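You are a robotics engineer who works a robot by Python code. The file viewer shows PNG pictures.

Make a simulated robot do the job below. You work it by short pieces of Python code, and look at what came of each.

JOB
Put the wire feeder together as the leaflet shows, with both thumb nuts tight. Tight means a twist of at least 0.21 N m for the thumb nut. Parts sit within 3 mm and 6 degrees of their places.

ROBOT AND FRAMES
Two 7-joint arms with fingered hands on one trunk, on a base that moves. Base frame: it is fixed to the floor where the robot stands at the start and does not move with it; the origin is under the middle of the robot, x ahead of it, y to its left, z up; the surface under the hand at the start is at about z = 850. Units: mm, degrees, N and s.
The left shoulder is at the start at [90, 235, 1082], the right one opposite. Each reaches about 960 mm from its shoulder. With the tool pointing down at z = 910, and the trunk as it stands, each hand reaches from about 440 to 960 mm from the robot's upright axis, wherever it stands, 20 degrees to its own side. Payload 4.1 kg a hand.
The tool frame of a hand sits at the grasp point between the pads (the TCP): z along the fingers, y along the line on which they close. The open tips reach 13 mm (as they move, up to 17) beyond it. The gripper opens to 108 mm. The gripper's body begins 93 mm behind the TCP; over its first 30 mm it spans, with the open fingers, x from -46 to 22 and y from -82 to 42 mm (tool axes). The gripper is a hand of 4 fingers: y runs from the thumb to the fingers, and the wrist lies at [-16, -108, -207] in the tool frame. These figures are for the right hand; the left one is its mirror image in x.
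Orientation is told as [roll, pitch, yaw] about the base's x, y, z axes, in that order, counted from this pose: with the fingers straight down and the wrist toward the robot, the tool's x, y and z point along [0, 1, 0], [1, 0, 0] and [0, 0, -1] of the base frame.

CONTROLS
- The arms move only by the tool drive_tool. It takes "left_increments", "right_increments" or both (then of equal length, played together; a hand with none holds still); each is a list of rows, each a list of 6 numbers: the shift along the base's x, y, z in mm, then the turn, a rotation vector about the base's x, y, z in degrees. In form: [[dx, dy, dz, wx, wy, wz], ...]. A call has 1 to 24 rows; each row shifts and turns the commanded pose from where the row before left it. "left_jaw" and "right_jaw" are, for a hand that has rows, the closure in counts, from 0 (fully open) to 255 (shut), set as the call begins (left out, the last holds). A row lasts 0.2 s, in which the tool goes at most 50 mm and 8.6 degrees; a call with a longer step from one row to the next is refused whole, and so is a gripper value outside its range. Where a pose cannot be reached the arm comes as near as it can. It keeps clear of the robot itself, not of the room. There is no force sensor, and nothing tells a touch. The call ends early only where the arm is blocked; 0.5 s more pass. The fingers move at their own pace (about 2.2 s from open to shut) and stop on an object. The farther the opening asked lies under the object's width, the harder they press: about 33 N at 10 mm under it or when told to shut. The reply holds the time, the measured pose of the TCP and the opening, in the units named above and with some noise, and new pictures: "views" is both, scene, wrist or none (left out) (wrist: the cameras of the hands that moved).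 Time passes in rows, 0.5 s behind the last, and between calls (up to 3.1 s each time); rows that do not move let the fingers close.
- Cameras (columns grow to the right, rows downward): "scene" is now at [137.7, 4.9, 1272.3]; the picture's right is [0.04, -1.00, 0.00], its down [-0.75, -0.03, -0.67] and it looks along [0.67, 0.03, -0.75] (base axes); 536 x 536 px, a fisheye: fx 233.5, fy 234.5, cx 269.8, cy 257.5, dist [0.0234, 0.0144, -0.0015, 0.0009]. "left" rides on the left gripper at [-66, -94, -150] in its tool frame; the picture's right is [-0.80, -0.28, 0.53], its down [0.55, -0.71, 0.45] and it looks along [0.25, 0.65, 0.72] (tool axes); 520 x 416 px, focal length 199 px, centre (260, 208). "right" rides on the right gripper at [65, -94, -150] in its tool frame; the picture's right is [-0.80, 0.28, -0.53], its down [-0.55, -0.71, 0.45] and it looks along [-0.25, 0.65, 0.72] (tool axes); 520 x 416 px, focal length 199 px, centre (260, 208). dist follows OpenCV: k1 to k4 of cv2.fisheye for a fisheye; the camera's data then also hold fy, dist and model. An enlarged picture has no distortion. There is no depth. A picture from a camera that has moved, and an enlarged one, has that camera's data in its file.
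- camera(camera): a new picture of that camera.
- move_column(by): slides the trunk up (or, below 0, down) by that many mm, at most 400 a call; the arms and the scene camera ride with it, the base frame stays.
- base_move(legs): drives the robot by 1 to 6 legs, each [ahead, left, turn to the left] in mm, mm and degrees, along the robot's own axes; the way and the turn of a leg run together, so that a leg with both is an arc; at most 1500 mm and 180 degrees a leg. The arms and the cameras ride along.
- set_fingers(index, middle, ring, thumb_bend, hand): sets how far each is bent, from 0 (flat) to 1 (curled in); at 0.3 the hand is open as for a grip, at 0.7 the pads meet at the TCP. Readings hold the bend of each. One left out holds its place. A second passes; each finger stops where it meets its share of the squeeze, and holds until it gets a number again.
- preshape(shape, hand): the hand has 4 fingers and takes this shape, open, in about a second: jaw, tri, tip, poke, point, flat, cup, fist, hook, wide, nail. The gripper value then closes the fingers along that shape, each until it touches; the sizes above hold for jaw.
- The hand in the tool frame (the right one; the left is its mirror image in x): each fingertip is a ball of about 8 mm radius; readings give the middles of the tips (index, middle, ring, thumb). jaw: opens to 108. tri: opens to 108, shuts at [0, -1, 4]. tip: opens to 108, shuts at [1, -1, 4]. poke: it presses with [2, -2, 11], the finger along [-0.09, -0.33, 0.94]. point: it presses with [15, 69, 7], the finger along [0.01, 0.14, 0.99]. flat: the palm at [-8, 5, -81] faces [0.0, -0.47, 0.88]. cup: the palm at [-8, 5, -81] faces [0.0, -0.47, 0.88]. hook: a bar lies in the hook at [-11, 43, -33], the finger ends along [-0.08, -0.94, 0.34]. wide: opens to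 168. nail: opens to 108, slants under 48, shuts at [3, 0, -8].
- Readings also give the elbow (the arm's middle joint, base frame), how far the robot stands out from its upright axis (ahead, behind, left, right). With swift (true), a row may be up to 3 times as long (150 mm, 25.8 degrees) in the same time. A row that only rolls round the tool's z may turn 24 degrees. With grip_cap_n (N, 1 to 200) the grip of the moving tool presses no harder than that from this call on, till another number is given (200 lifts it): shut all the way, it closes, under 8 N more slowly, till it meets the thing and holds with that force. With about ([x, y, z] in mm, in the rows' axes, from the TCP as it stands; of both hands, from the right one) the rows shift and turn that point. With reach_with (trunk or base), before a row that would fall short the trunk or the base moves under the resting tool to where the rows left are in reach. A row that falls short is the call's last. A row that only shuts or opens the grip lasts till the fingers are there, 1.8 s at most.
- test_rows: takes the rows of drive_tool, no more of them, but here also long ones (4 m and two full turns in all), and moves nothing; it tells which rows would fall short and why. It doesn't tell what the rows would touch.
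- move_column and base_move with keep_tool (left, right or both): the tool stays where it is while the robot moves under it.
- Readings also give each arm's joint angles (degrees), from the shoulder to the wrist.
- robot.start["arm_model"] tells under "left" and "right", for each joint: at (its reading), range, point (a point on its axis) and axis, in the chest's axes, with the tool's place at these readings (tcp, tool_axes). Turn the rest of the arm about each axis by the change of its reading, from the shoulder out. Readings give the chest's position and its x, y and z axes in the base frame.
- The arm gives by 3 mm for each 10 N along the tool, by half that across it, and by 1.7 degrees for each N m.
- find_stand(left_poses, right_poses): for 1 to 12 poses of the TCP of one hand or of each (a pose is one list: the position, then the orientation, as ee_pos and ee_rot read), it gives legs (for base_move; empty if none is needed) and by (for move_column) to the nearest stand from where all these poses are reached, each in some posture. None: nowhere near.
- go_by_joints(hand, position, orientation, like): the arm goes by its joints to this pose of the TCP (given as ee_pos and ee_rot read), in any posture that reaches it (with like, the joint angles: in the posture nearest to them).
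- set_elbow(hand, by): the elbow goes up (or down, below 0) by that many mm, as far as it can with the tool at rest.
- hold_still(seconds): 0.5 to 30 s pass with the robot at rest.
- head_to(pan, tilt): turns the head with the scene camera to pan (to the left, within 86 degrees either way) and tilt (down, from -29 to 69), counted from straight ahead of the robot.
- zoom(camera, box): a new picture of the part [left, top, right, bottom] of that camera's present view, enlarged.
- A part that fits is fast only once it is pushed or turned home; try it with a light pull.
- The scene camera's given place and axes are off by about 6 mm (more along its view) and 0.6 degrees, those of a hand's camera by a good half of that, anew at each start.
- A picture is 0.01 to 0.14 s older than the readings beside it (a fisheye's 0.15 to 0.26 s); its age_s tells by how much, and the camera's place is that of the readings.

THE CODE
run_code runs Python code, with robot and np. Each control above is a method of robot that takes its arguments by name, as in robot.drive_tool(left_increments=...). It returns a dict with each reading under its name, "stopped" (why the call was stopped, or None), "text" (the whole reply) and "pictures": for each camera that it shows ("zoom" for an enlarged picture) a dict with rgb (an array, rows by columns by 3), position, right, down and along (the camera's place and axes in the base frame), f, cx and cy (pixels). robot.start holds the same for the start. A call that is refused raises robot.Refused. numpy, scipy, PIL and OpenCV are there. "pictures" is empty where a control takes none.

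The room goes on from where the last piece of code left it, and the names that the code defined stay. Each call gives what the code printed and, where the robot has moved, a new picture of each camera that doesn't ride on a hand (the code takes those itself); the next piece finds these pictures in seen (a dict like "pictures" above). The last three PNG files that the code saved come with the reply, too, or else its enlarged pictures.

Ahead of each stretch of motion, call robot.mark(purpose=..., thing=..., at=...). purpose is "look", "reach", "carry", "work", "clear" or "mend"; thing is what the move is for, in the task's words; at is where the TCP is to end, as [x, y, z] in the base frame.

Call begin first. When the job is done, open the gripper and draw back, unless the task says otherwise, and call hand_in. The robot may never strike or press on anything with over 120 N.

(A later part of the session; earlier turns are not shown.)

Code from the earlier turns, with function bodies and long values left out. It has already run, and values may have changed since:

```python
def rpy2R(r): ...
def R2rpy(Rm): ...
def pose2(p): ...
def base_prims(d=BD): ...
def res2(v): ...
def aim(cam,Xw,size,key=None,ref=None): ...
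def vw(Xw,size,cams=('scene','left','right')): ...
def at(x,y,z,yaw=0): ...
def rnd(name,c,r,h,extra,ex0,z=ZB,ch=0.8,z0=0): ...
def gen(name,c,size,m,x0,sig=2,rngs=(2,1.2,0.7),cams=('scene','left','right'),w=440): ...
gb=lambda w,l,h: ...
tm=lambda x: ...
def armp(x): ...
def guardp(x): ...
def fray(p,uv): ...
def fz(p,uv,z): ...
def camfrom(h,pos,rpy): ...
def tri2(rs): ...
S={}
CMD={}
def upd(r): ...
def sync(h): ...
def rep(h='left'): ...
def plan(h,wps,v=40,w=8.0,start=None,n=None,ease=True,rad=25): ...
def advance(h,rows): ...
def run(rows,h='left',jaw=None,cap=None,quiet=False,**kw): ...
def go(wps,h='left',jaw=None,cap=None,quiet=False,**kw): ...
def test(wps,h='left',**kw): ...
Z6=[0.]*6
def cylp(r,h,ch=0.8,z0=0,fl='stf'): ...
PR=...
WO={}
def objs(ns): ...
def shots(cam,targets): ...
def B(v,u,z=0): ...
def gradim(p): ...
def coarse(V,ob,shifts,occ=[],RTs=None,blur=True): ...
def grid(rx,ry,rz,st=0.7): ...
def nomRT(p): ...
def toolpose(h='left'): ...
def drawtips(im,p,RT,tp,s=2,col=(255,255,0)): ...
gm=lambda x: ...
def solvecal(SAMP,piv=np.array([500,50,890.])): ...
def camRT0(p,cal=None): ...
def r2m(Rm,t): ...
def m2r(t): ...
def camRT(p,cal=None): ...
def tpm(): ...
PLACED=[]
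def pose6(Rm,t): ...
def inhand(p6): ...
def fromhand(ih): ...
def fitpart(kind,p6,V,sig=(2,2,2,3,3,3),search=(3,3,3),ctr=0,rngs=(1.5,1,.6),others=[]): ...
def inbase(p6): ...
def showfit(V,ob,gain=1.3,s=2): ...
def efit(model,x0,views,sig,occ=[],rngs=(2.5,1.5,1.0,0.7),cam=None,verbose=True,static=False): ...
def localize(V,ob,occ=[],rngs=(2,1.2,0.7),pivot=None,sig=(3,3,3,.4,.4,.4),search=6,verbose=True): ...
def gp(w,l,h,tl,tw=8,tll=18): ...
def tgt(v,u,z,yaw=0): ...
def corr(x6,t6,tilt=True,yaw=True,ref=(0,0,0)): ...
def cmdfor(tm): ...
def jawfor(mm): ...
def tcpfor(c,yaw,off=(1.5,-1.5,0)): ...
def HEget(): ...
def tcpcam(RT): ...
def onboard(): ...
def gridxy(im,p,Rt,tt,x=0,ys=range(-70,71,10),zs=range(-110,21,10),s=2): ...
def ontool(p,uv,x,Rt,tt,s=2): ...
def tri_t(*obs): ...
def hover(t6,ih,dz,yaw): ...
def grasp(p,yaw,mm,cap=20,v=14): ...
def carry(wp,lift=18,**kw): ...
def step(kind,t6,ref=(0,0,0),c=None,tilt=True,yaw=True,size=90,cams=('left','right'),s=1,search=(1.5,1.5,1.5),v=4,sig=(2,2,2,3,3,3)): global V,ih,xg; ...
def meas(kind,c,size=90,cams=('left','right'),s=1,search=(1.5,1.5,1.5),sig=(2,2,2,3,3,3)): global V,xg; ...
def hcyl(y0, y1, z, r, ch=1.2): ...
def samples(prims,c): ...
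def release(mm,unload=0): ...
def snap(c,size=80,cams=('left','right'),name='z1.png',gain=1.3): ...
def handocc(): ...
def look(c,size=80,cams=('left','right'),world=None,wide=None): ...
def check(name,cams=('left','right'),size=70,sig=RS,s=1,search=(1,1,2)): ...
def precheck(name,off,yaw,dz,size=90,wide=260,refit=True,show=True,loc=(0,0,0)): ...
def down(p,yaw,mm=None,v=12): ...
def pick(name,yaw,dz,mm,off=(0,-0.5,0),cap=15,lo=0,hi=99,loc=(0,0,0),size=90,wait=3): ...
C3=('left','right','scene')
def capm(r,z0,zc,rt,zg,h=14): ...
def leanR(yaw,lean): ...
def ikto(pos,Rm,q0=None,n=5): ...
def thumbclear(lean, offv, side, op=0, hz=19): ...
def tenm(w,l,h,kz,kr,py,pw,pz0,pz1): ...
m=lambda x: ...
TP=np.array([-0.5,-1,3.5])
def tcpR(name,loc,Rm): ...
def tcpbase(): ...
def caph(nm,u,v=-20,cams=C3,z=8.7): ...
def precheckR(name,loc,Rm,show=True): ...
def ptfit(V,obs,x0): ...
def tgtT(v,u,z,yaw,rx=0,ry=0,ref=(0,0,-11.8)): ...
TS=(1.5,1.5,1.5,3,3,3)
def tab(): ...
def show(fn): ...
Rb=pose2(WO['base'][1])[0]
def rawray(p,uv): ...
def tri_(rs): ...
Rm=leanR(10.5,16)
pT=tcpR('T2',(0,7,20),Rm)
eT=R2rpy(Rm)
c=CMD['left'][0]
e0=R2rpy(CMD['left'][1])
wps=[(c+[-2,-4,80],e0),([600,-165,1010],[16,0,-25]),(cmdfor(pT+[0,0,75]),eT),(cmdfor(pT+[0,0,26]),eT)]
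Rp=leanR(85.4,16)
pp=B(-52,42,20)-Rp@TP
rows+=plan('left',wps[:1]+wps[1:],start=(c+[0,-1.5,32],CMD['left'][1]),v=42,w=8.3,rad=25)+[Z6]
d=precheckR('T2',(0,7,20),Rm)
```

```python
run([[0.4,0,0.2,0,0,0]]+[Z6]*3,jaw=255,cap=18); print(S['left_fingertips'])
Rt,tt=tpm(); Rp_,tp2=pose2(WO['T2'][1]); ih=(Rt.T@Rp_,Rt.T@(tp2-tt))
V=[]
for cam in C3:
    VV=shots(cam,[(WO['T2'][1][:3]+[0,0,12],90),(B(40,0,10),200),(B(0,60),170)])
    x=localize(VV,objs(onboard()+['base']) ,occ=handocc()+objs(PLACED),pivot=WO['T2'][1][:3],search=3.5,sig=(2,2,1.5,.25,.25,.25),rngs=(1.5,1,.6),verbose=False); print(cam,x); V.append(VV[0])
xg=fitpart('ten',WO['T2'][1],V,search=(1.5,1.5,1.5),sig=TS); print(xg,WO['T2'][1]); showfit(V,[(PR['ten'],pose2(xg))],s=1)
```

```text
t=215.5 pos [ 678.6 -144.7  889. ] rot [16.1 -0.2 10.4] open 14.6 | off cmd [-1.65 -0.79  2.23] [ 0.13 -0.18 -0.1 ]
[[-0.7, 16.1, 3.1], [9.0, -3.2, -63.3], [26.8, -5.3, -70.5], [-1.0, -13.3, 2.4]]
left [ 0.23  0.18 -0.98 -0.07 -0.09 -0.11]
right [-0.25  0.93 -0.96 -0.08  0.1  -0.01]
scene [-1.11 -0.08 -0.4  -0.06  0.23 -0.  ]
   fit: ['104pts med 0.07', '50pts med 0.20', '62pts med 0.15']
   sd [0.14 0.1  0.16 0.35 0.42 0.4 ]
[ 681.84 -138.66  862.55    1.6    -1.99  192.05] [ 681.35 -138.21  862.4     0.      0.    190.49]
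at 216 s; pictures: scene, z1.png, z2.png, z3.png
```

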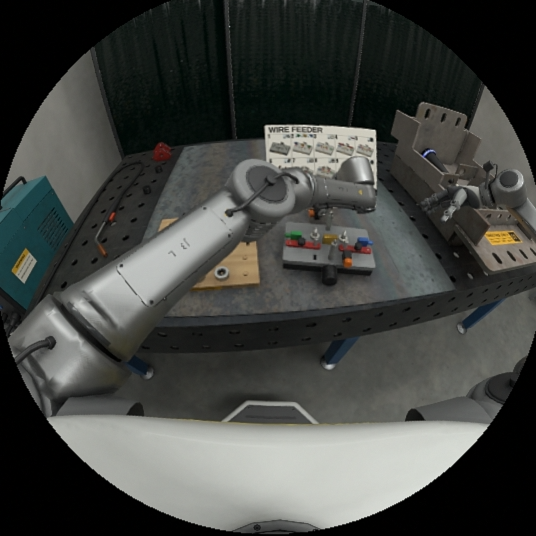

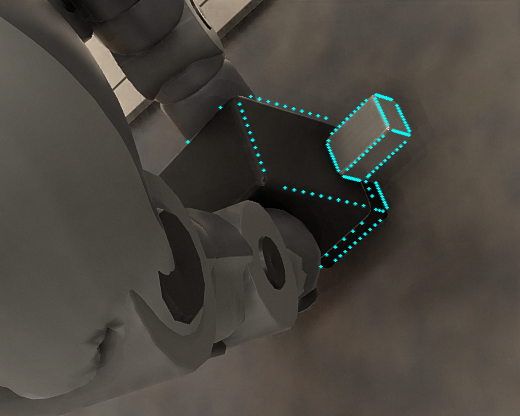

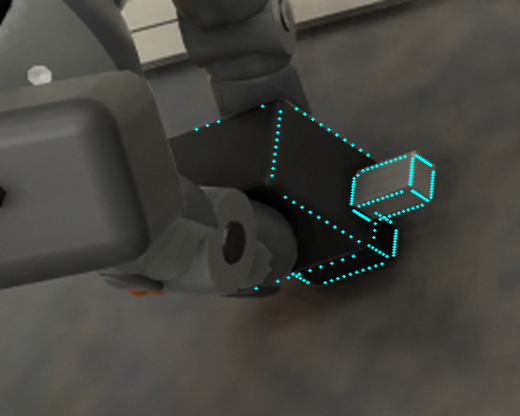

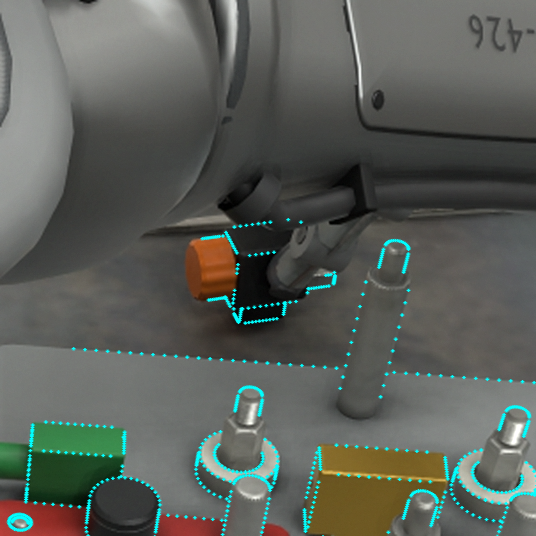

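```python
ih=inhand(xg); WO_T2=WO.pop('T2')
robot.mark(purpose='carry',thing='tensioner (left)',at=[470,-104,921])
run([[0,0,6,0,0,0],[0,0,18,0,0,0],[0,0,26,0,0,0],[0,0,22,0,0,0],[0,0,10,0,0,0]])
cc=fromhand(ih)[:3]+[0,0,12]
meas('ten',cc,size=95,sig=(1.5,1.5,1.5,6,3,3),cams=C3); print(xg)
```

```text
t=217.2 pos [ 675.6 -143.   971.5] rot [16.1 -0.2 10.4] open 14.5 | off cmd [-4.65  0.91  2.73] [ 0.13 -0.18 -0.1 ]
   left cam corr [-0.36 -0.63 -0.81 -0.45 -0.05 -0.02] sd [0.11 0.36 0.4 ]
   right cam corr [-0.08  1.05 -0.97 -0.08  0.07 -0.04] sd [0.05 0.24 0.22]
   scene cam corr [-0.03 -0.08 -0.85 -0.04  0.2   0.01] sd [0.19 0.13 0.19]
   fit: ['103pts med 0.14', '92pts med 0.11', '50pts med 0.11']
   sd [0.1  0.12 0.09 0.25 0.35 0.32]
in base [ 159.48   24.17   47.76    3.48   -4.11 -169.54] in hand [-4.46  0.62 24.93] was [-1.34  0.02 24.04]
[ 679.91 -139.68  943.33    3.48   -4.11 -174.11]
at 217 s; pictures: scene, z1.png, z2.png, z3.png
```

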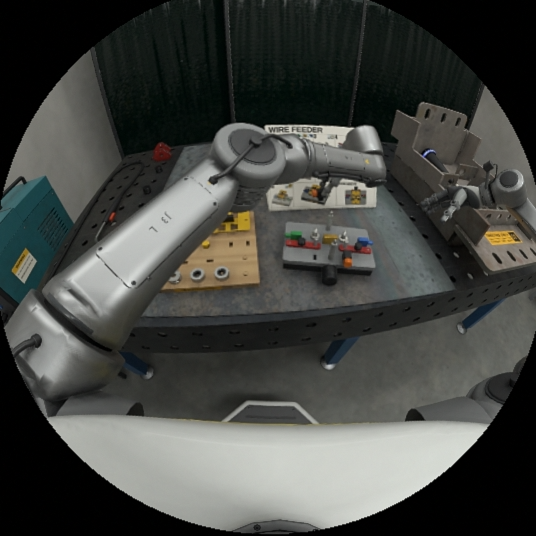

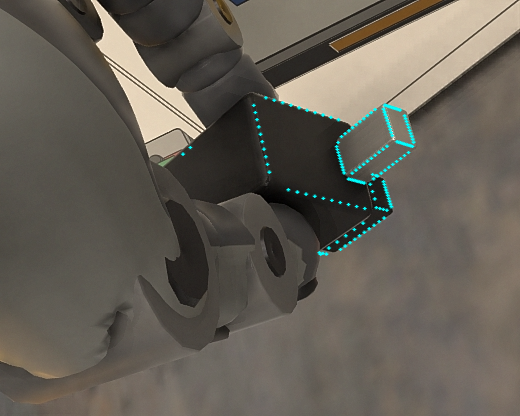

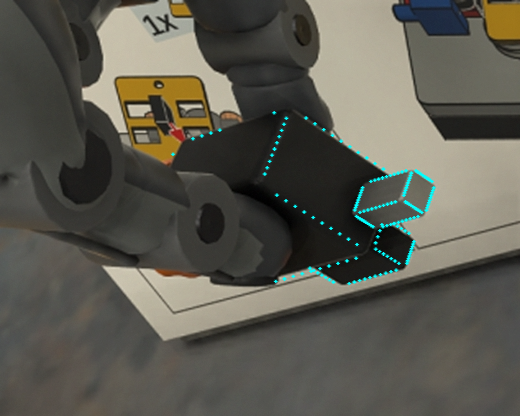

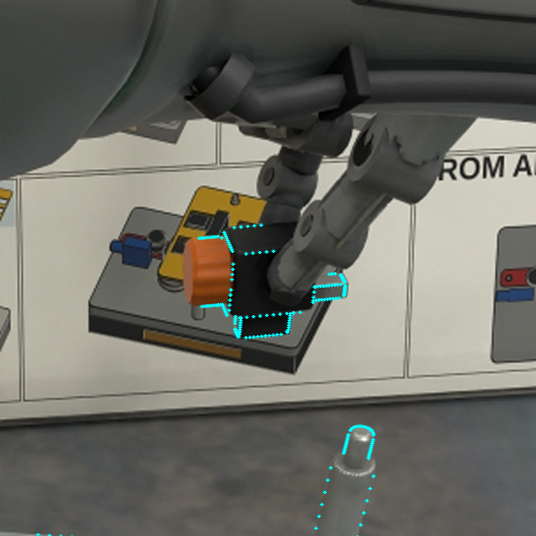

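```python
ih=inhand(xg)
p,e=corr(xg,tgtT(-58,45,30,-90,0,0)); print(p,e)
c=CMD['left'][0]; e0=R2rpy(CMD['left'][1])
wps=[(c+[-25,8,45],e0+[0,0,4]),([560,-100,1022],(e0+e)/2+[0,0,8]),(p+[0,0,55],e),(p,e)]
test(wps)
print(ikto(p-[0,0,42],rpy2R(e),n=10))
```

```text
[ 469.37 -105.7   962.49] [19.15 -4.37 89.8 ]
13 every row is in reach
left fingertips at the last pose, as now bent (base frame): [[470.0, -91.0, 961.0], [480.0, -115.0, 1027.0], [466.0, -116.0, 1040.0], [467.0, -120.0, 961.0]]
7
at 217 s; pictures: scene
```

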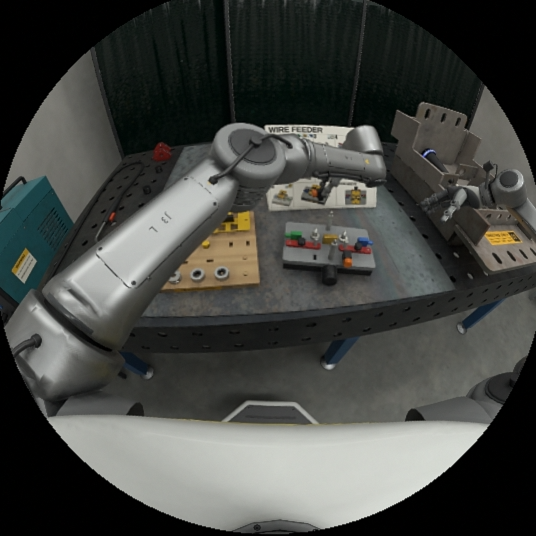

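```python
p,e=corr(xg,tgtT(-58,45,30,-90,0,-1.8)); print(p,e)
wps=[(c+[-25,8,45],e0+[0,0,4]),([560,-100,1022],(e0+e)/2+[0,0,8]),(p+[0,0,55],e),(p,e)]
run(plan('left',wps,v=40,w=8.0,rad=25)+[Z6])
cc=fromhand(ih)[:3]+[0,0,12]
meas('ten',cc,size=95,sig=(2,2,2,8,3,4),cams=C3,search=(2.5,2.5,2.5)); print(xg,tab())
```

```text
[ 469.46 -104.55  962.55] [19.29 -2.57 89.79]
t=221.2 pos [ 467.2 -105.1  966.2] rot [19.4 -2.7 89.6] open 14.5 | off cmd [-2.26 -0.55  3.65] [ 0.13  0.11 -0.18]
   left cam corr [ 0.25  0.8  -1.49 -0.17 -0.24 -0.1 ] sd [0.04 0.05 0.07]
   right cam corr [-0.1   0.95 -0.69 -0.11  0.07 -0.02] sd [0.04 0.15 0.14]
   scene cam corr [-0.38 -0.02  0.1  -0.05  0.22 -0.  ] sd [0.19 0.07 0.21]
   fit: ['119pts med 0.05', '98pts med 0.12', '27pts med 0.12']
   sd [0.07 0.08 0.07 0.18 0.34 0.2 ]
in base [-55.01  42.85  44.28   0.86  -2.9  -91.15] in hand [-4.4   0.15 23.26] was [-4.46  0.62 24.93]
[ 467.6  -103.98  939.85    0.86   -2.9   -95.72] [-54.85  42.25  32.5 ]
at 221 s; pictures: scene, z1.png, z2.png, z3.png
```

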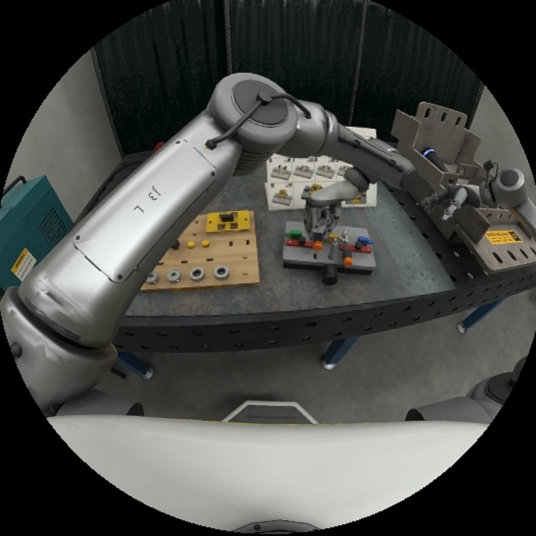

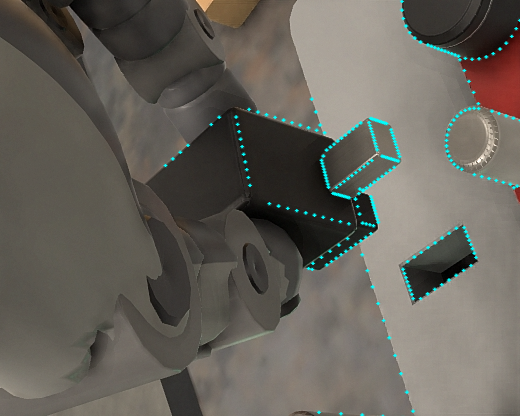

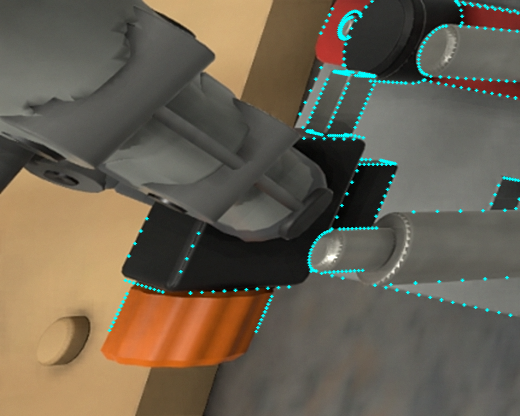

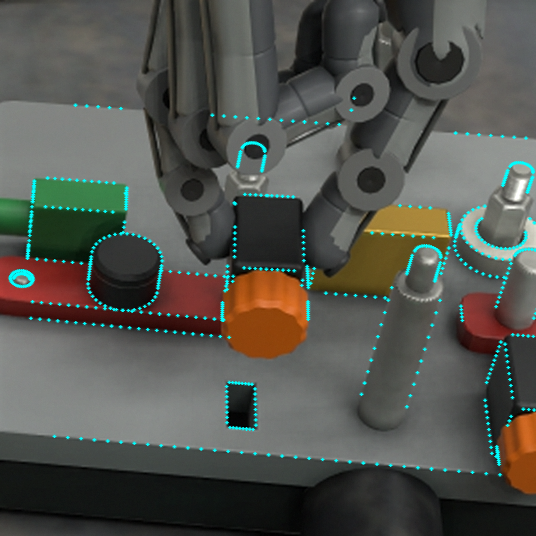

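```python
print(PR['ten'][-1], inbase(WO['armL'][1]), PR[WO['armL'][0]][:3])
ih=inhand(xg)
p,e=corr(xg,tgtT(-59.2,42,2.5,-90,1.2,-2.0)); print(p,e,p-CMD['left'][0])
c=CMD['left'][0]
go([([p[0],p[1],(c[2]+p[2])/2],e),(p,e)],v=10,rad=5); run([Z6],quiet=True)
meas('ten',B(-55,42,22),size=95,sig=TS,cams=C3); print(tab())
```

```text
('caps', (0, -20, 13.9), (0, -21, 13.9), 11.5) [-20.09  80.09   0.     0.     0.   178.85] [('circ', 0, 0, 8, 6.4), ('circ', 0, -32, 8, 3.6), ('cyl', 0, 38, 5.9, 8, 32.5, 'st', 1)]
[ 464.86 -104.91  932.56] [18.87 -3.44 90.97] [ -4.6   -0.36 -29.99]
t=222.7 pos [ 464.8 -104.9  935.2] rot [19.2 -3.3 90.7] open 14.9 | off cmd [-0.06  0.01  2.64] [-0.14  0.33 -0.25]
   left cam corr [-0.78  0.85 -1.01 -0.28 -0.32 -0.06] sd [0.04 0.06 0.08]
   right cam corr [-0.14  0.96 -0.58 -0.1   0.06 -0.01] sd [0.05 0.17 0.13]
   scene cam corr [-0.5  -0.11  0.14 -0.08  0.24 -0.05] sd [0.19 0.08 0.21]
   fit: ['97pts med 0.13', '109pts med 0.12', '19pts med 0.12']
   sd [0.06 0.12 0.08 0.18 0.53 0.23]
in base [-58.65  42.13  12.55   1.45  -2.91 -90.19] in hand [-4.91 -0.27 24.58] was [-4.4   0.15 23.26]
[-58.35  41.53   0.77]
at 223 s; pictures: scene, z1.png, z2.png, z3.png
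```

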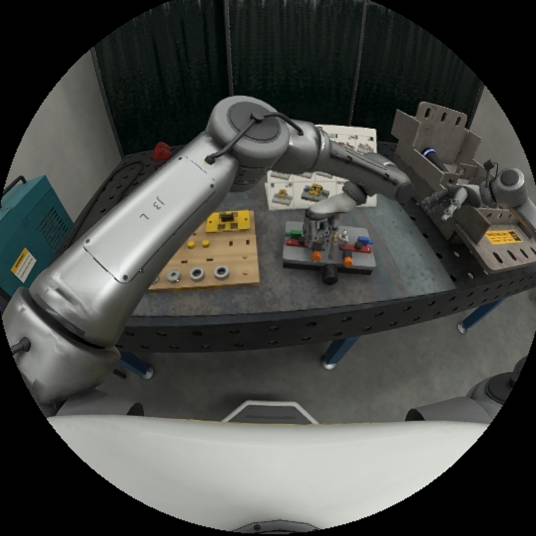

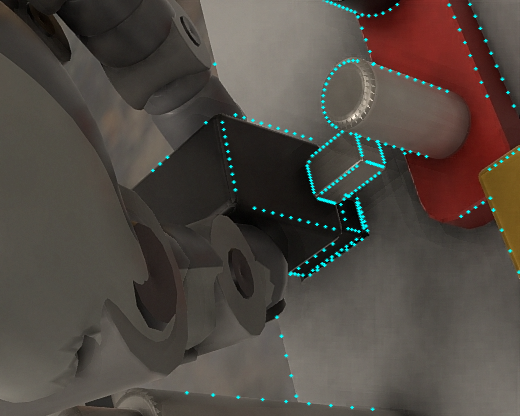

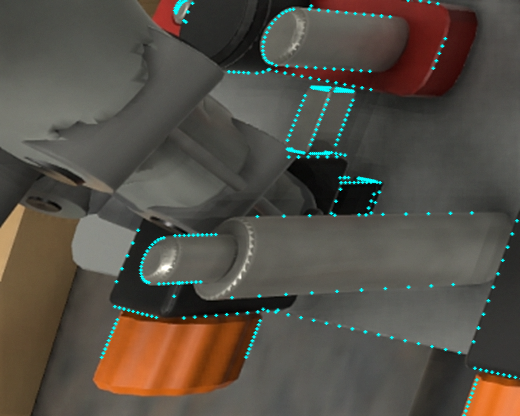

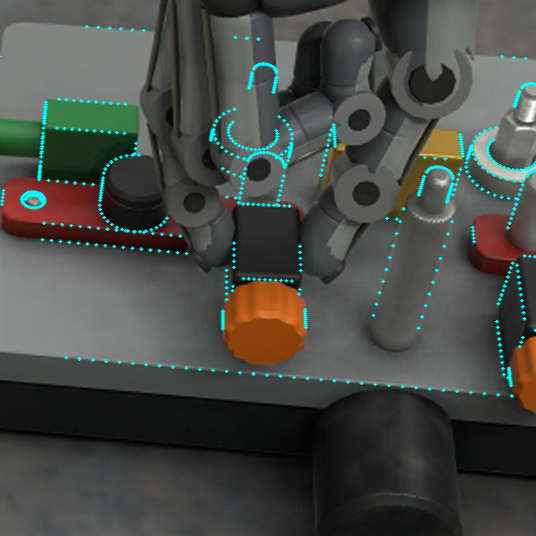

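```python
print(PR['ten']); print(PR[WO['armL'][0]])
ih=inhand(xg)
d=Rb@np.array([-0.8,0.5,0])
run([[d[0],d[1],0,0,0,0],[0,0,-2,0,0,0],[0,0,-2,0,0,0],Z6])
meas('ten',B(-50,42,15),size=95,sig=TS,cams=C3); print(tab())
Rt,tt=tcpcam(V[0]['RT']); print(tt,R2rpy(Rt), tt-CMD['left'][0])
```

```text
[('box', np.float64(-9.495117470757007), np.float64(9.495117470757007), np.float64(-14.984045556086663), np.float64(14.984045556086663), 0, np.float64(25.05746079083804)), ('box', -3.85, 3.85, -8.95, 8.95, -11.8, 0), ('hcyl', np.float64(-16.484045556086663), np.float64(-24.984045556086663), np.float64(14.034597548385337), np.float64(11.729933097521611)), ('obox', -7.5, 7.5, np.float64(-27.484045556086663), np.float64(-14.984045556086663), np.float64(6.034597548385337), np.float64(22.034597548385335)), ('box', np.float64(-3.8825201874458894), np.float64(3.8825201874458894), np.float64(14.984045556086663), np.float64(27.773638671501782), np.float64(0.8491358664308273), np.float64(6.271476033346852)), ('caps', (0, -20, 13.9), (0, -21, 13.9), 11.5)]
[('circ', 0, 0, 8, 6.4), ('circ', 0, -32, 8, 3.6), ('cyl', 0, 38, 5.9, 8, 32.5, 'st', 1), ('obox', -9.75, 9.75, -41.8, 53.8, 0, 8), ('line', (9.75, -36, 0.3), (9.75, 46, 0.3), 24), ('line', (9.75, -36, 7.8), (9.75, 46, 7.8), 24), ('line', (-9.75, -36, 0.3), (-9.75, 46, 0.3), 24), ('line', (-9.75, -36, 7.8), (-9.75, 46, 7.8), 24), ('line', (-4, -41.8, 7.8), (4, -41.8, 7.8), 5), ('line', (-4, 53.8, 7.8), (4, 53.8, 7.8), 5)]
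t=224.7 pos [ 464.1 -104.8  930.6] rot [19.2 -3.3 90.7] open 14.9 | off cmd [-0.01 -0.45  2.04] [-0.14  0.33 -0.25]
   left cam corr [-0.74  0.49 -1.85 -0.28 -0.31 -0.06] sd [0.04 0.06 0.08]
   right cam corr [-0.19  1.   -0.71 -0.09  0.06 -0.01] sd [0.05 0.18 0.14]
   scene cam corr [-0.63 -0.1   0.18 -0.07  0.24 -0.04] sd [0.19 0.08 0.21]
   fit: ['88pts med 0.10', '98pts med 0.12', '23pts med 0.14']
   sd [0.08 0.14 0.08 0.21 0.59 0.24]
in base [-59.14  42.43   8.72   2.14  -2.31 -90.44] in hand [-3.32 -0.43 23.56] was [-4.91 -0.27 24.58]
[-58.7   41.95  -3.06]
[ 468.22 -105.64  927.21] [18.69 -3.14 90.84] [ 4.12 -1.29 -1.35]
at 225 s; pictures: scene, z1.png, z2.png, z3.png
```

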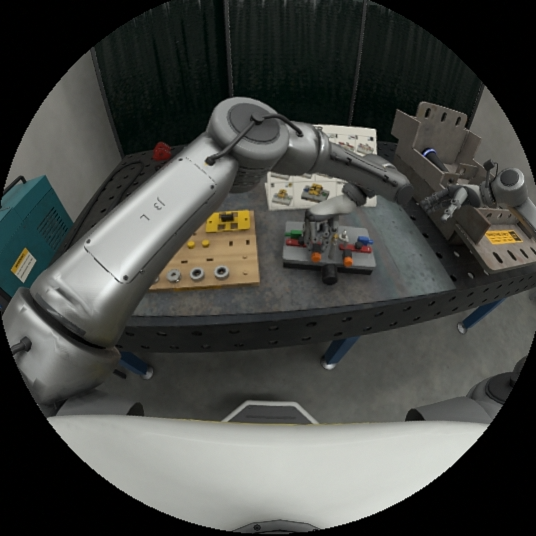

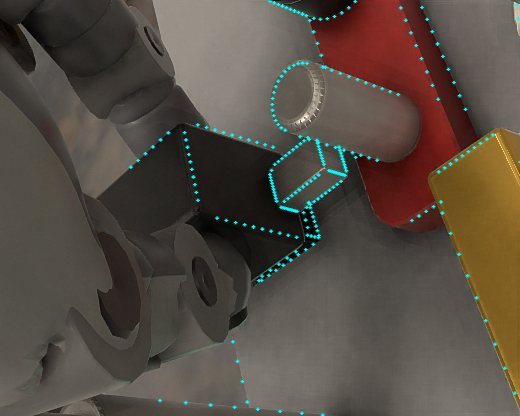

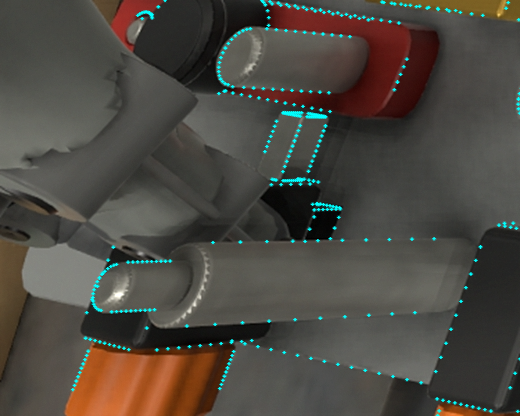

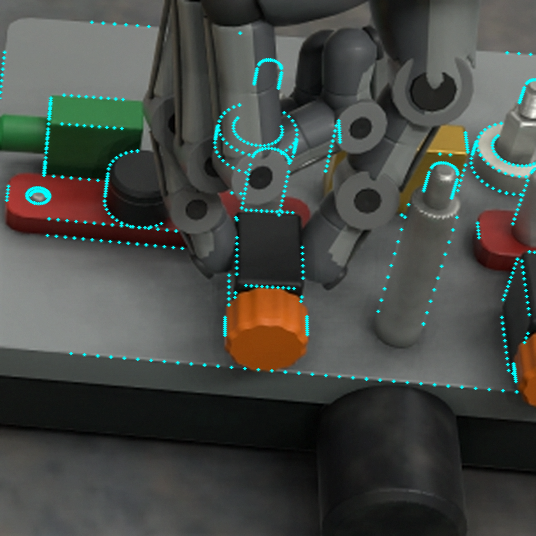

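```python
ih=inhand(xg)
run([[0,-0.1,-4.5,0,0,0],[0,-0.2,-4.5,0,0,0],Z6])
meas('ten',B(-50,42,12),size=95,sig=TS,cams=C3); print(tab())
Rt,tt=tcpcam(V[0]['RT']); print(tt,R2rpy(Rt), tt-CMD['left'][0])
```

```text
t=225.8 pos [ 464.1 -105.1  922.6] rot [19.  -3.3 90.7] open 15.0 | off cmd [-0.01 -0.45  3.04] [-0.14  0.13 -0.27]
   left cam corr [ 0.55  0.04 -0.41 -0.2  -0.3   0.04] sd [0.04 0.07 0.09]
   right cam corr [-0.21  0.82 -0.52 -0.1   0.12  0.  ] sd [0.05 0.18 0.15]
   scene cam corr [-0.41 -0.04  0.06 -0.06  0.21  0.04] sd [0.21 0.08 0.22]
   fit: ['77pts med 0.08', '78pts med 0.04', '29pts med 0.04']
   sd [0.08 0.13 0.08 0.22 0.47 0.25]
in base [-59.01  42.71   1.05   0.92  -0.3  -90.81] in hand [-3.29  0.14 23.24] was [-3.32 -0.43 23.56]
[-58.82  42.65 -10.75]
[ 468.82 -105.82  919.09] [18.66 -3.12 90.83] [ 4.72 -1.17 -0.47]
at 226 s; pictures: scene, z1.png, z2.png, z3.png
```

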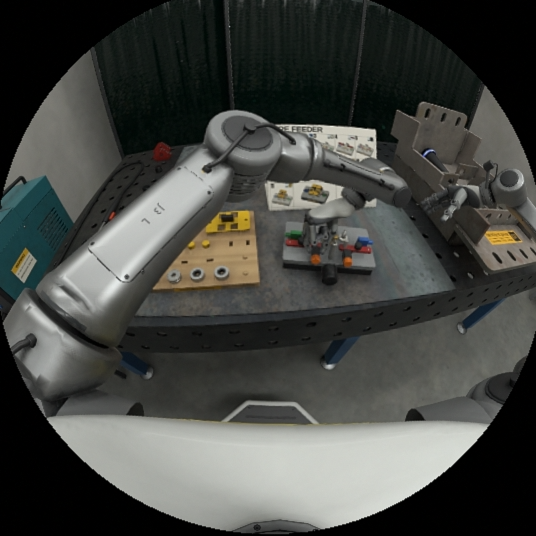

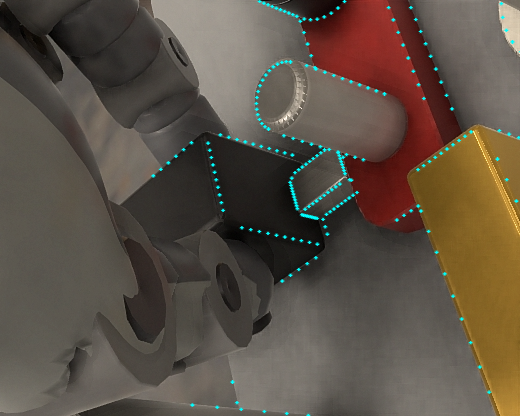

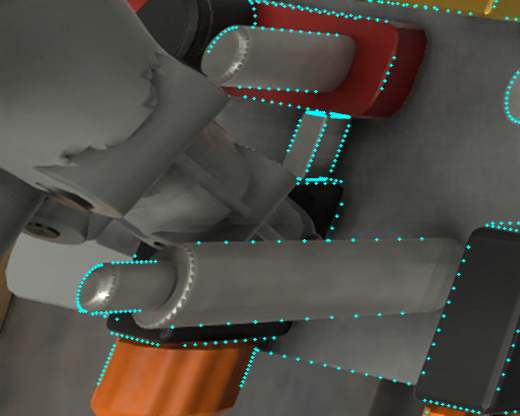

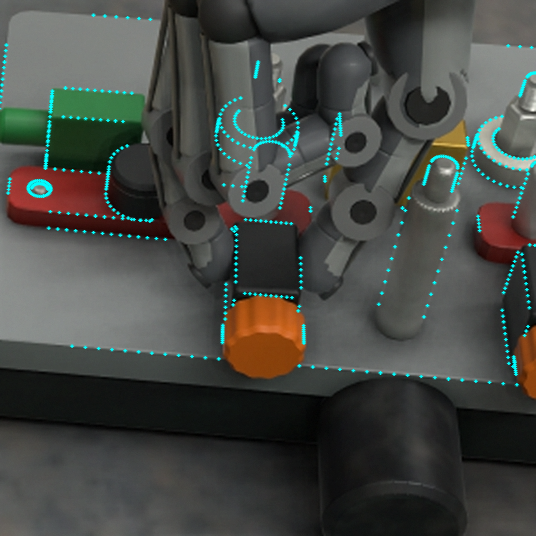

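```python
ih=inhand(xg)
robot.mark(purpose='work',thing='tensioner (left)',at=[464,-105,920])
run([[0,0,-3.7,0,0,0],[0,0,-3.7,0,0,0],Z6])
meas('ten',B(-50,42,12),size=95,sig=TS,cams=C3); print(tab())
Rt,tt=tcpcam(V[0]['RT']); print(tt,R2rpy(Rt), tt-CMD['left'][0])
```

```text
t=226.9 pos [ 463.  -105.4  922.4] rot [18.9 -3.4 90.6] open 15.7 | off cmd [-1.11 -0.75 10.24] [-0.04  0.03 -0.37]
   left cam corr [ 0.41  0.51 -1.01 -0.21 -0.27 -0.08] sd [0.04 0.08 0.08]
   right cam corr [-1.2   0.31 -0.35 -0.05  0.08  0.07] sd [0.05 0.19 0.16]
   scene cam corr [-0.28 -0.29  0.01 -0.06  0.22  0.02] sd [0.21 0.08 0.23]
   fit: ['71pts med 0.06', '70pts med 0.14', '21pts med 0.09']
   sd [0.11 0.16 0.09 0.26 0.61 0.32]
in base [-58.81  42.17   0.86   0.64   0.24 -90.14] in hand [-4.42 -0.17 22.82] was [-3.29  0.14 23.24]
[-58.68  42.22 -10.94]
[ 468.86 -106.01  917.39] [18.51 -3.19 90.88] [ 4.76 -1.36  5.23]
at 227 s; pictures: scene, z1.png, z2.png, z3.png
```

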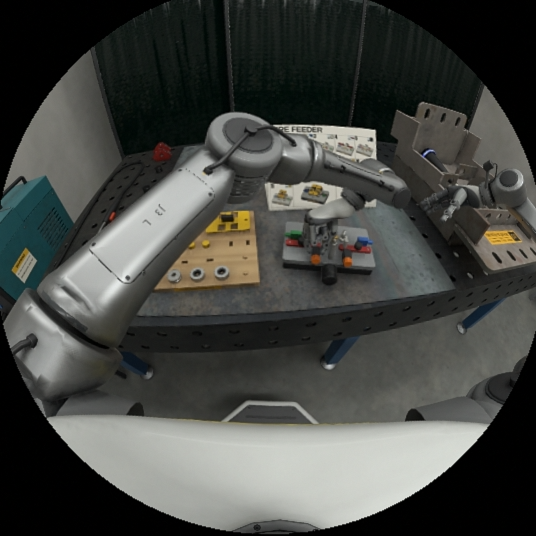

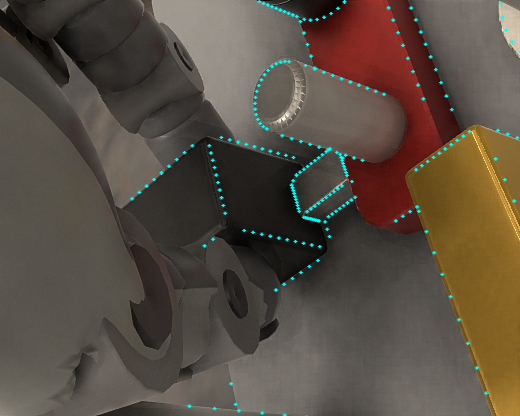

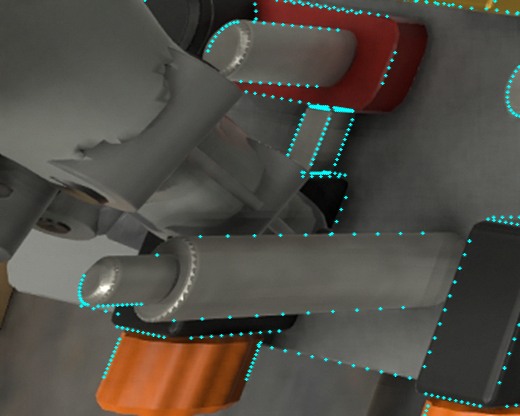

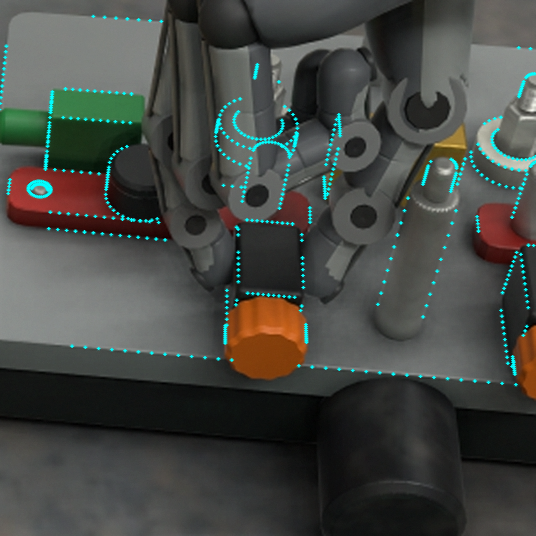

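```python
ih=inhand(xg)
run([[0,0,5,0,0,0],[0,0,4.2,0,0,0],Z6])
meas('ten',B(-50,42,12),size=95,sig=TS,cams=C3); print(tab())
Rt,tt=tcpcam(V[0]['RT']); print(tt,R2rpy(Rt), tt-CMD['left'][0])
```

```text
t=228.0 pos [ 463.1 -105.2  923.6] rot [19.  -3.3 90.7] open 15.7 | off cmd [-1.01 -0.55  2.24] [-0.14  0.13 -0.27]
   left cam corr [-0.78  0.14 -1.84 -0.33 -0.32 -0.04] sd [0.04 0.07 0.09]
   right cam corr [-0.46 -0.15  0.1  -0.14 -0.03 -0.  ] sd [0.06 0.19 0.16]
   scene cam corr [-0.06 -0.33 -0.44 -0.06  0.18  0.07] sd [0.2  0.08 0.23]
   fit: ['81pts med 0.06', '92pts med 0.05', '22pts med 0.10']
   sd [0.08 0.14 0.08 0.21 0.53 0.23]
in base [-58.86  42.32   2.01   2.79   0.16 -91.02] in hand [-4.34 -0.18 22.9 ] was [-4.42 -0.17 22.82]
[-58.29  42.34  -9.78]
[ 468.11 -105.67  920.13] [18.68 -3.09 90.85] [ 4.   -1.02 -1.23]
at 228 s; pictures: scene, z1.png, z2.png, z3.png
```

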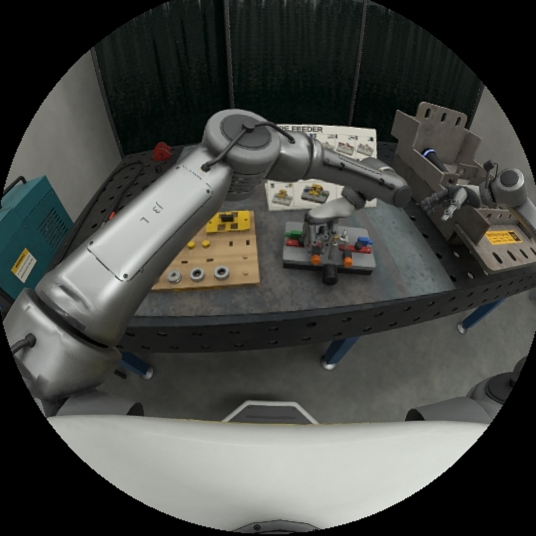

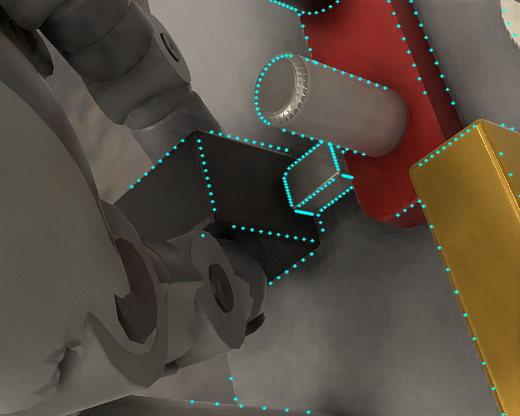

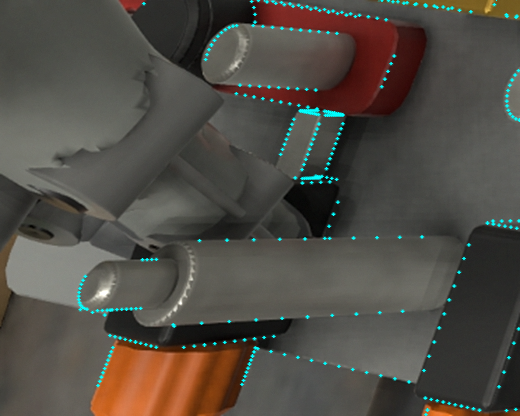

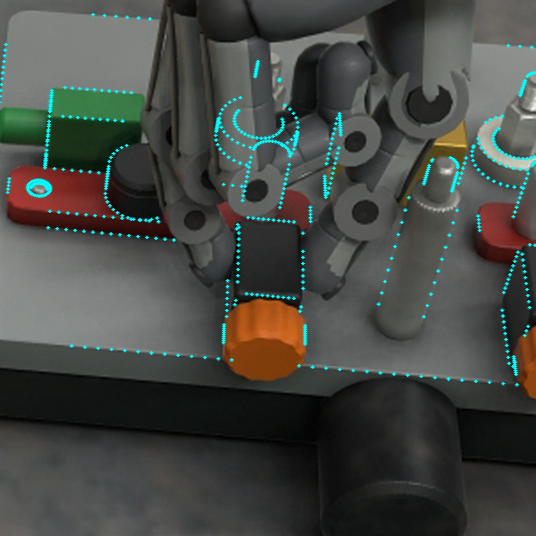

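```python
run([[0.3,0,-2.3,0,0,0]],quiet=True)
robot.mark(purpose='clear',thing='tensioner (left)',at=[464,-102,1000])
run([[0,1.2,0,0,0,0]],jaw=jawfor(25),cap=200); print(S['left_fingertips'])
WO['T2']=('ten',tgt(-59,42,0,-90)); PLACED.append('T2')
check('T2',cams=C3,size=95,sig=TS)
print(WO['drv0'],WO['drv1'],PR['drv'])
for nm in ('drv1','drv0'):
    p=cmdfor(tcpfor(WO[nm][1][:3]+[0,0,15.5],-82.3,(0,0,0))); print(p,ikto(p,rpy2R([0,0,-82.3]),n=10))
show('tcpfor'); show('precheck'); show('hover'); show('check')
```

```text
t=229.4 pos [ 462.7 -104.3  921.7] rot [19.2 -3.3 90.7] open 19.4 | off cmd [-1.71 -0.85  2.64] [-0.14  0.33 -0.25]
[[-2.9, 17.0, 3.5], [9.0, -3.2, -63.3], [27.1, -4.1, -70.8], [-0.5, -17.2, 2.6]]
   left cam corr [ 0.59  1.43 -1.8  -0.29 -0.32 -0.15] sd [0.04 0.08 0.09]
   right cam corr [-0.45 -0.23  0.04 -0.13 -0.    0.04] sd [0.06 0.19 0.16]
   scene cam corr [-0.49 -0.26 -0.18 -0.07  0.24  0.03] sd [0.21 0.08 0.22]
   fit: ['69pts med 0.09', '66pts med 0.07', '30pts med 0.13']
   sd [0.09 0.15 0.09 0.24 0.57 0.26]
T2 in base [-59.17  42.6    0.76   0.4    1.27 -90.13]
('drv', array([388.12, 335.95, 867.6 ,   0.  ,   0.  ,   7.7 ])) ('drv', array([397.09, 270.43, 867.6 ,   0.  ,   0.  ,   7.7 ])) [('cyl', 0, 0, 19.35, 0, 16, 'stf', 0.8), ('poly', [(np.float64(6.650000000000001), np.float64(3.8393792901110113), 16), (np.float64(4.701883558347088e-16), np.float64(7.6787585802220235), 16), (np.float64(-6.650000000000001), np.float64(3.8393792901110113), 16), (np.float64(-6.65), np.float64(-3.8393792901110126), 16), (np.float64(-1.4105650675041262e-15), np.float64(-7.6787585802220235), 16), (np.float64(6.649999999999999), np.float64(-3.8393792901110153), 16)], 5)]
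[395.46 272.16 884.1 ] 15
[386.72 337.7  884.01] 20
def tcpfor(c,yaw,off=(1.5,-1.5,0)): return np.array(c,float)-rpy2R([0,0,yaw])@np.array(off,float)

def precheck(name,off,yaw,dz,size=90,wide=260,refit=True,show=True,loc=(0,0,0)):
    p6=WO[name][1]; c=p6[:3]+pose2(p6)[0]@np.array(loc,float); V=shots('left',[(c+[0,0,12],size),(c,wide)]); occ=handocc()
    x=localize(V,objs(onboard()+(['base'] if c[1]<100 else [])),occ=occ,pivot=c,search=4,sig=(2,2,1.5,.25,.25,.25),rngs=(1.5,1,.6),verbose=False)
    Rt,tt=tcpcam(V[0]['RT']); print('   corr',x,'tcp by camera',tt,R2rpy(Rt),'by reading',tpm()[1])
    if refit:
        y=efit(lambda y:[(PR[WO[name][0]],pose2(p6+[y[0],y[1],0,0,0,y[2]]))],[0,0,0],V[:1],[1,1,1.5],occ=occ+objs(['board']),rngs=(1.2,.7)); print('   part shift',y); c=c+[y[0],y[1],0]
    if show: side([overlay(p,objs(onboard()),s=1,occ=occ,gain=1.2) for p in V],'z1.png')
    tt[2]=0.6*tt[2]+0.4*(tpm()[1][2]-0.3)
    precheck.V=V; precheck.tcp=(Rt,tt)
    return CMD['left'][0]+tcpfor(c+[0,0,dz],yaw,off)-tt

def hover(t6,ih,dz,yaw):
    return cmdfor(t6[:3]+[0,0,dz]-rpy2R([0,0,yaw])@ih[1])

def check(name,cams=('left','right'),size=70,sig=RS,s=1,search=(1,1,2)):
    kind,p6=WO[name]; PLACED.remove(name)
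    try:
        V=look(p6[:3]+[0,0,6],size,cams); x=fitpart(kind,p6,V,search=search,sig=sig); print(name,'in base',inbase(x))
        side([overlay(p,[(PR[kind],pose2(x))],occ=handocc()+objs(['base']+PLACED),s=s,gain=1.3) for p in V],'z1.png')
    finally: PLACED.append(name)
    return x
at 229 s; pictures: scene, z1.png
```

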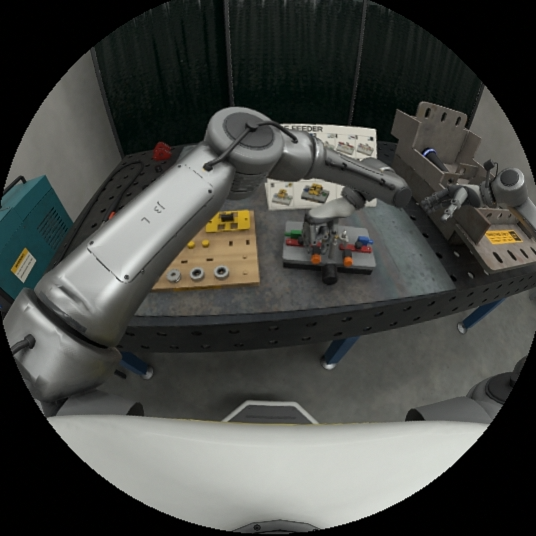

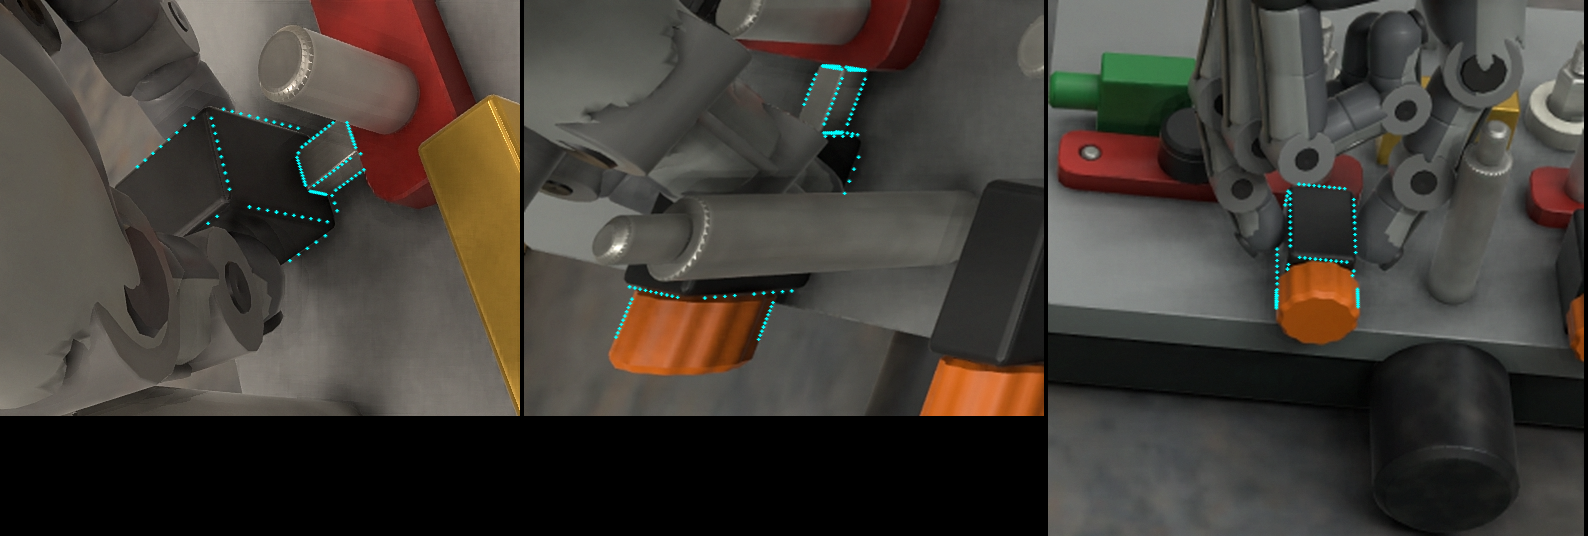

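```python
run([Z6],jaw=jawfor(28),cap=200); print(S['left_fingertips'])
snap(B(-55,35,30),size=110,cams=C3,name='z1.png')
c=CMD['left'][0]; e0=R2rpy(CMD['left'][1]); print(c,e0)
pD=cmdfor(tcpfor(WO['drv0'][1][:3]+[0,0,15.5],-82.3,(0,0,0))); eD=[0,0,-82.3]
wps=[(c+[0,3,75],e0),([500,40,1020],[8,0,10]),([450,240,985],[0,0,-65]),(pD+[0,0,60],eD),(pD+[0,0,26],eD)]
test(wps)
```

```text
t=230.0 pos [ 463.2 -104.   920.8] rot [19.2 -3.3 90.7] open 26.5 | off cmd [-1.21 -0.55  1.74] [-0.14  0.33 -0.25]
[[-3.7, 19.6, 4.2], [9.0, -3.2, -63.3], [27.1, -4.1, -70.8], [0.9, -20.0, 3.4]]
[ 464.41 -103.45  919.06] [18.87 -3.44 90.97]
24 every row is in reach
left fingertips at the last pose, as now bent (base frame): [[384.0, 317.0, 908.0], [393.0, 341.0, 975.0], [411.0, 345.0, 983.0], [383.0, 357.0, 909.0]]
at 230 s; pictures: scene, z1.png
```

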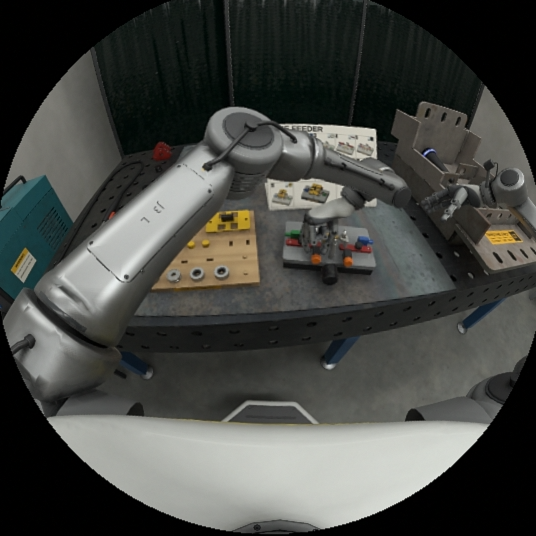

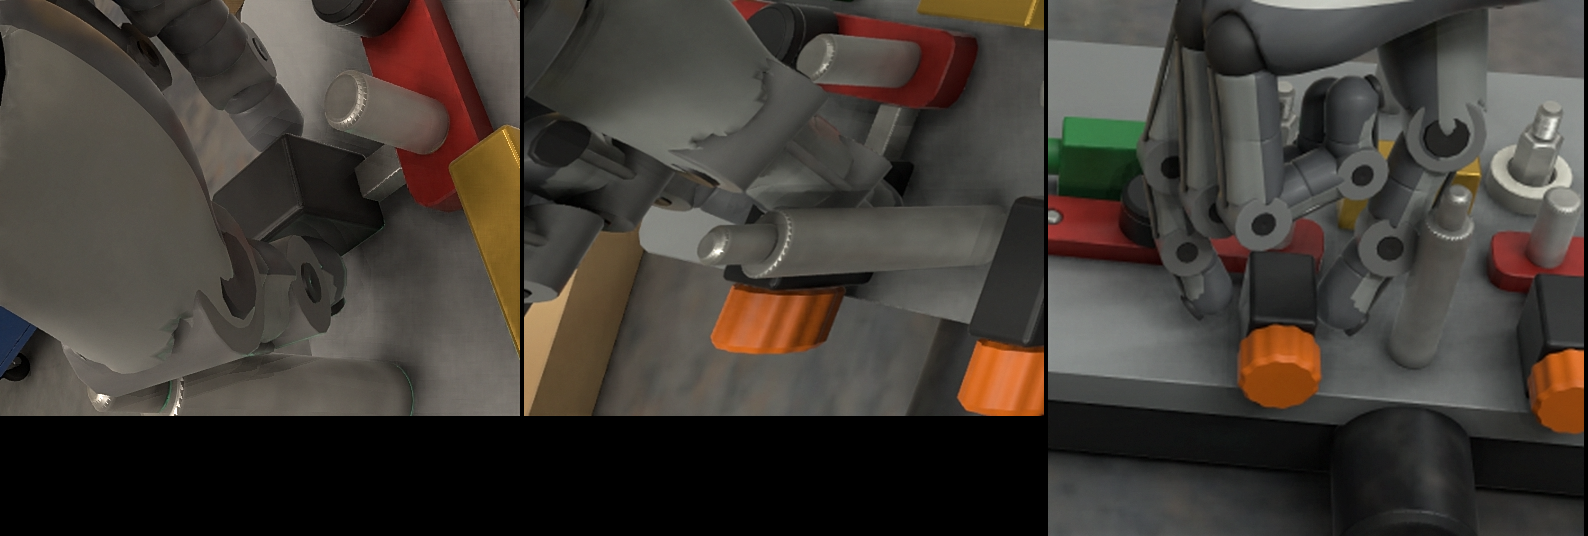

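```python
run([[0,0,8,0,0,0],[0,0.5,22,0,0,0],[0,1,26,0,0,0],[0,4,22,0,0,0]],quiet=True)
robot.mark(purpose='reach',thing='drive roll',at=[float(x) for x in pD])
wps=[([500,40,1020],[8,0,15]),([450,240,985],[0,0,-62]),(pD+[0,0,62],eD),(pD+[0,0,27],eD)]
rows=plan('left',wps,v=42,w=8.5,rad=30); print(len(rows))
go(wps,jaw=jawfor(48),v=42,w=8.5,rad=30)
p=precheck('drv0',(0,0,0),-82.3,15.5); print(p-CMD['left'][0],S['left_fingertips'])
```

```text
23
t=237.0 pos [385.  336.7 914.9] rot [  0.1  -0.1 -82.3] open 47.5 | off cmd [-1.72 -1.    3.89] [-0.09 -0.11  0.  ]
   corr [-0.41  0.61 -1.14  0.03 -0.09 -0.01] tcp by camera [385.72 337.84 911.14] [  0.13   0.02 -81.97] by reading [387.39 336.3  912.49]
   fit: ['61pts med 0.08']
   part shift [ 0.1  -0.12  0.13]
[  2.5   -2.02 -28.46] [[0.2, 32.2, 4.4], [8.9, -4.2, -51.7], [27.0, -8.2, -60.1], [3.1, -32.3, 2.5]]
at 237 s; pictures: scene, z1.png
```

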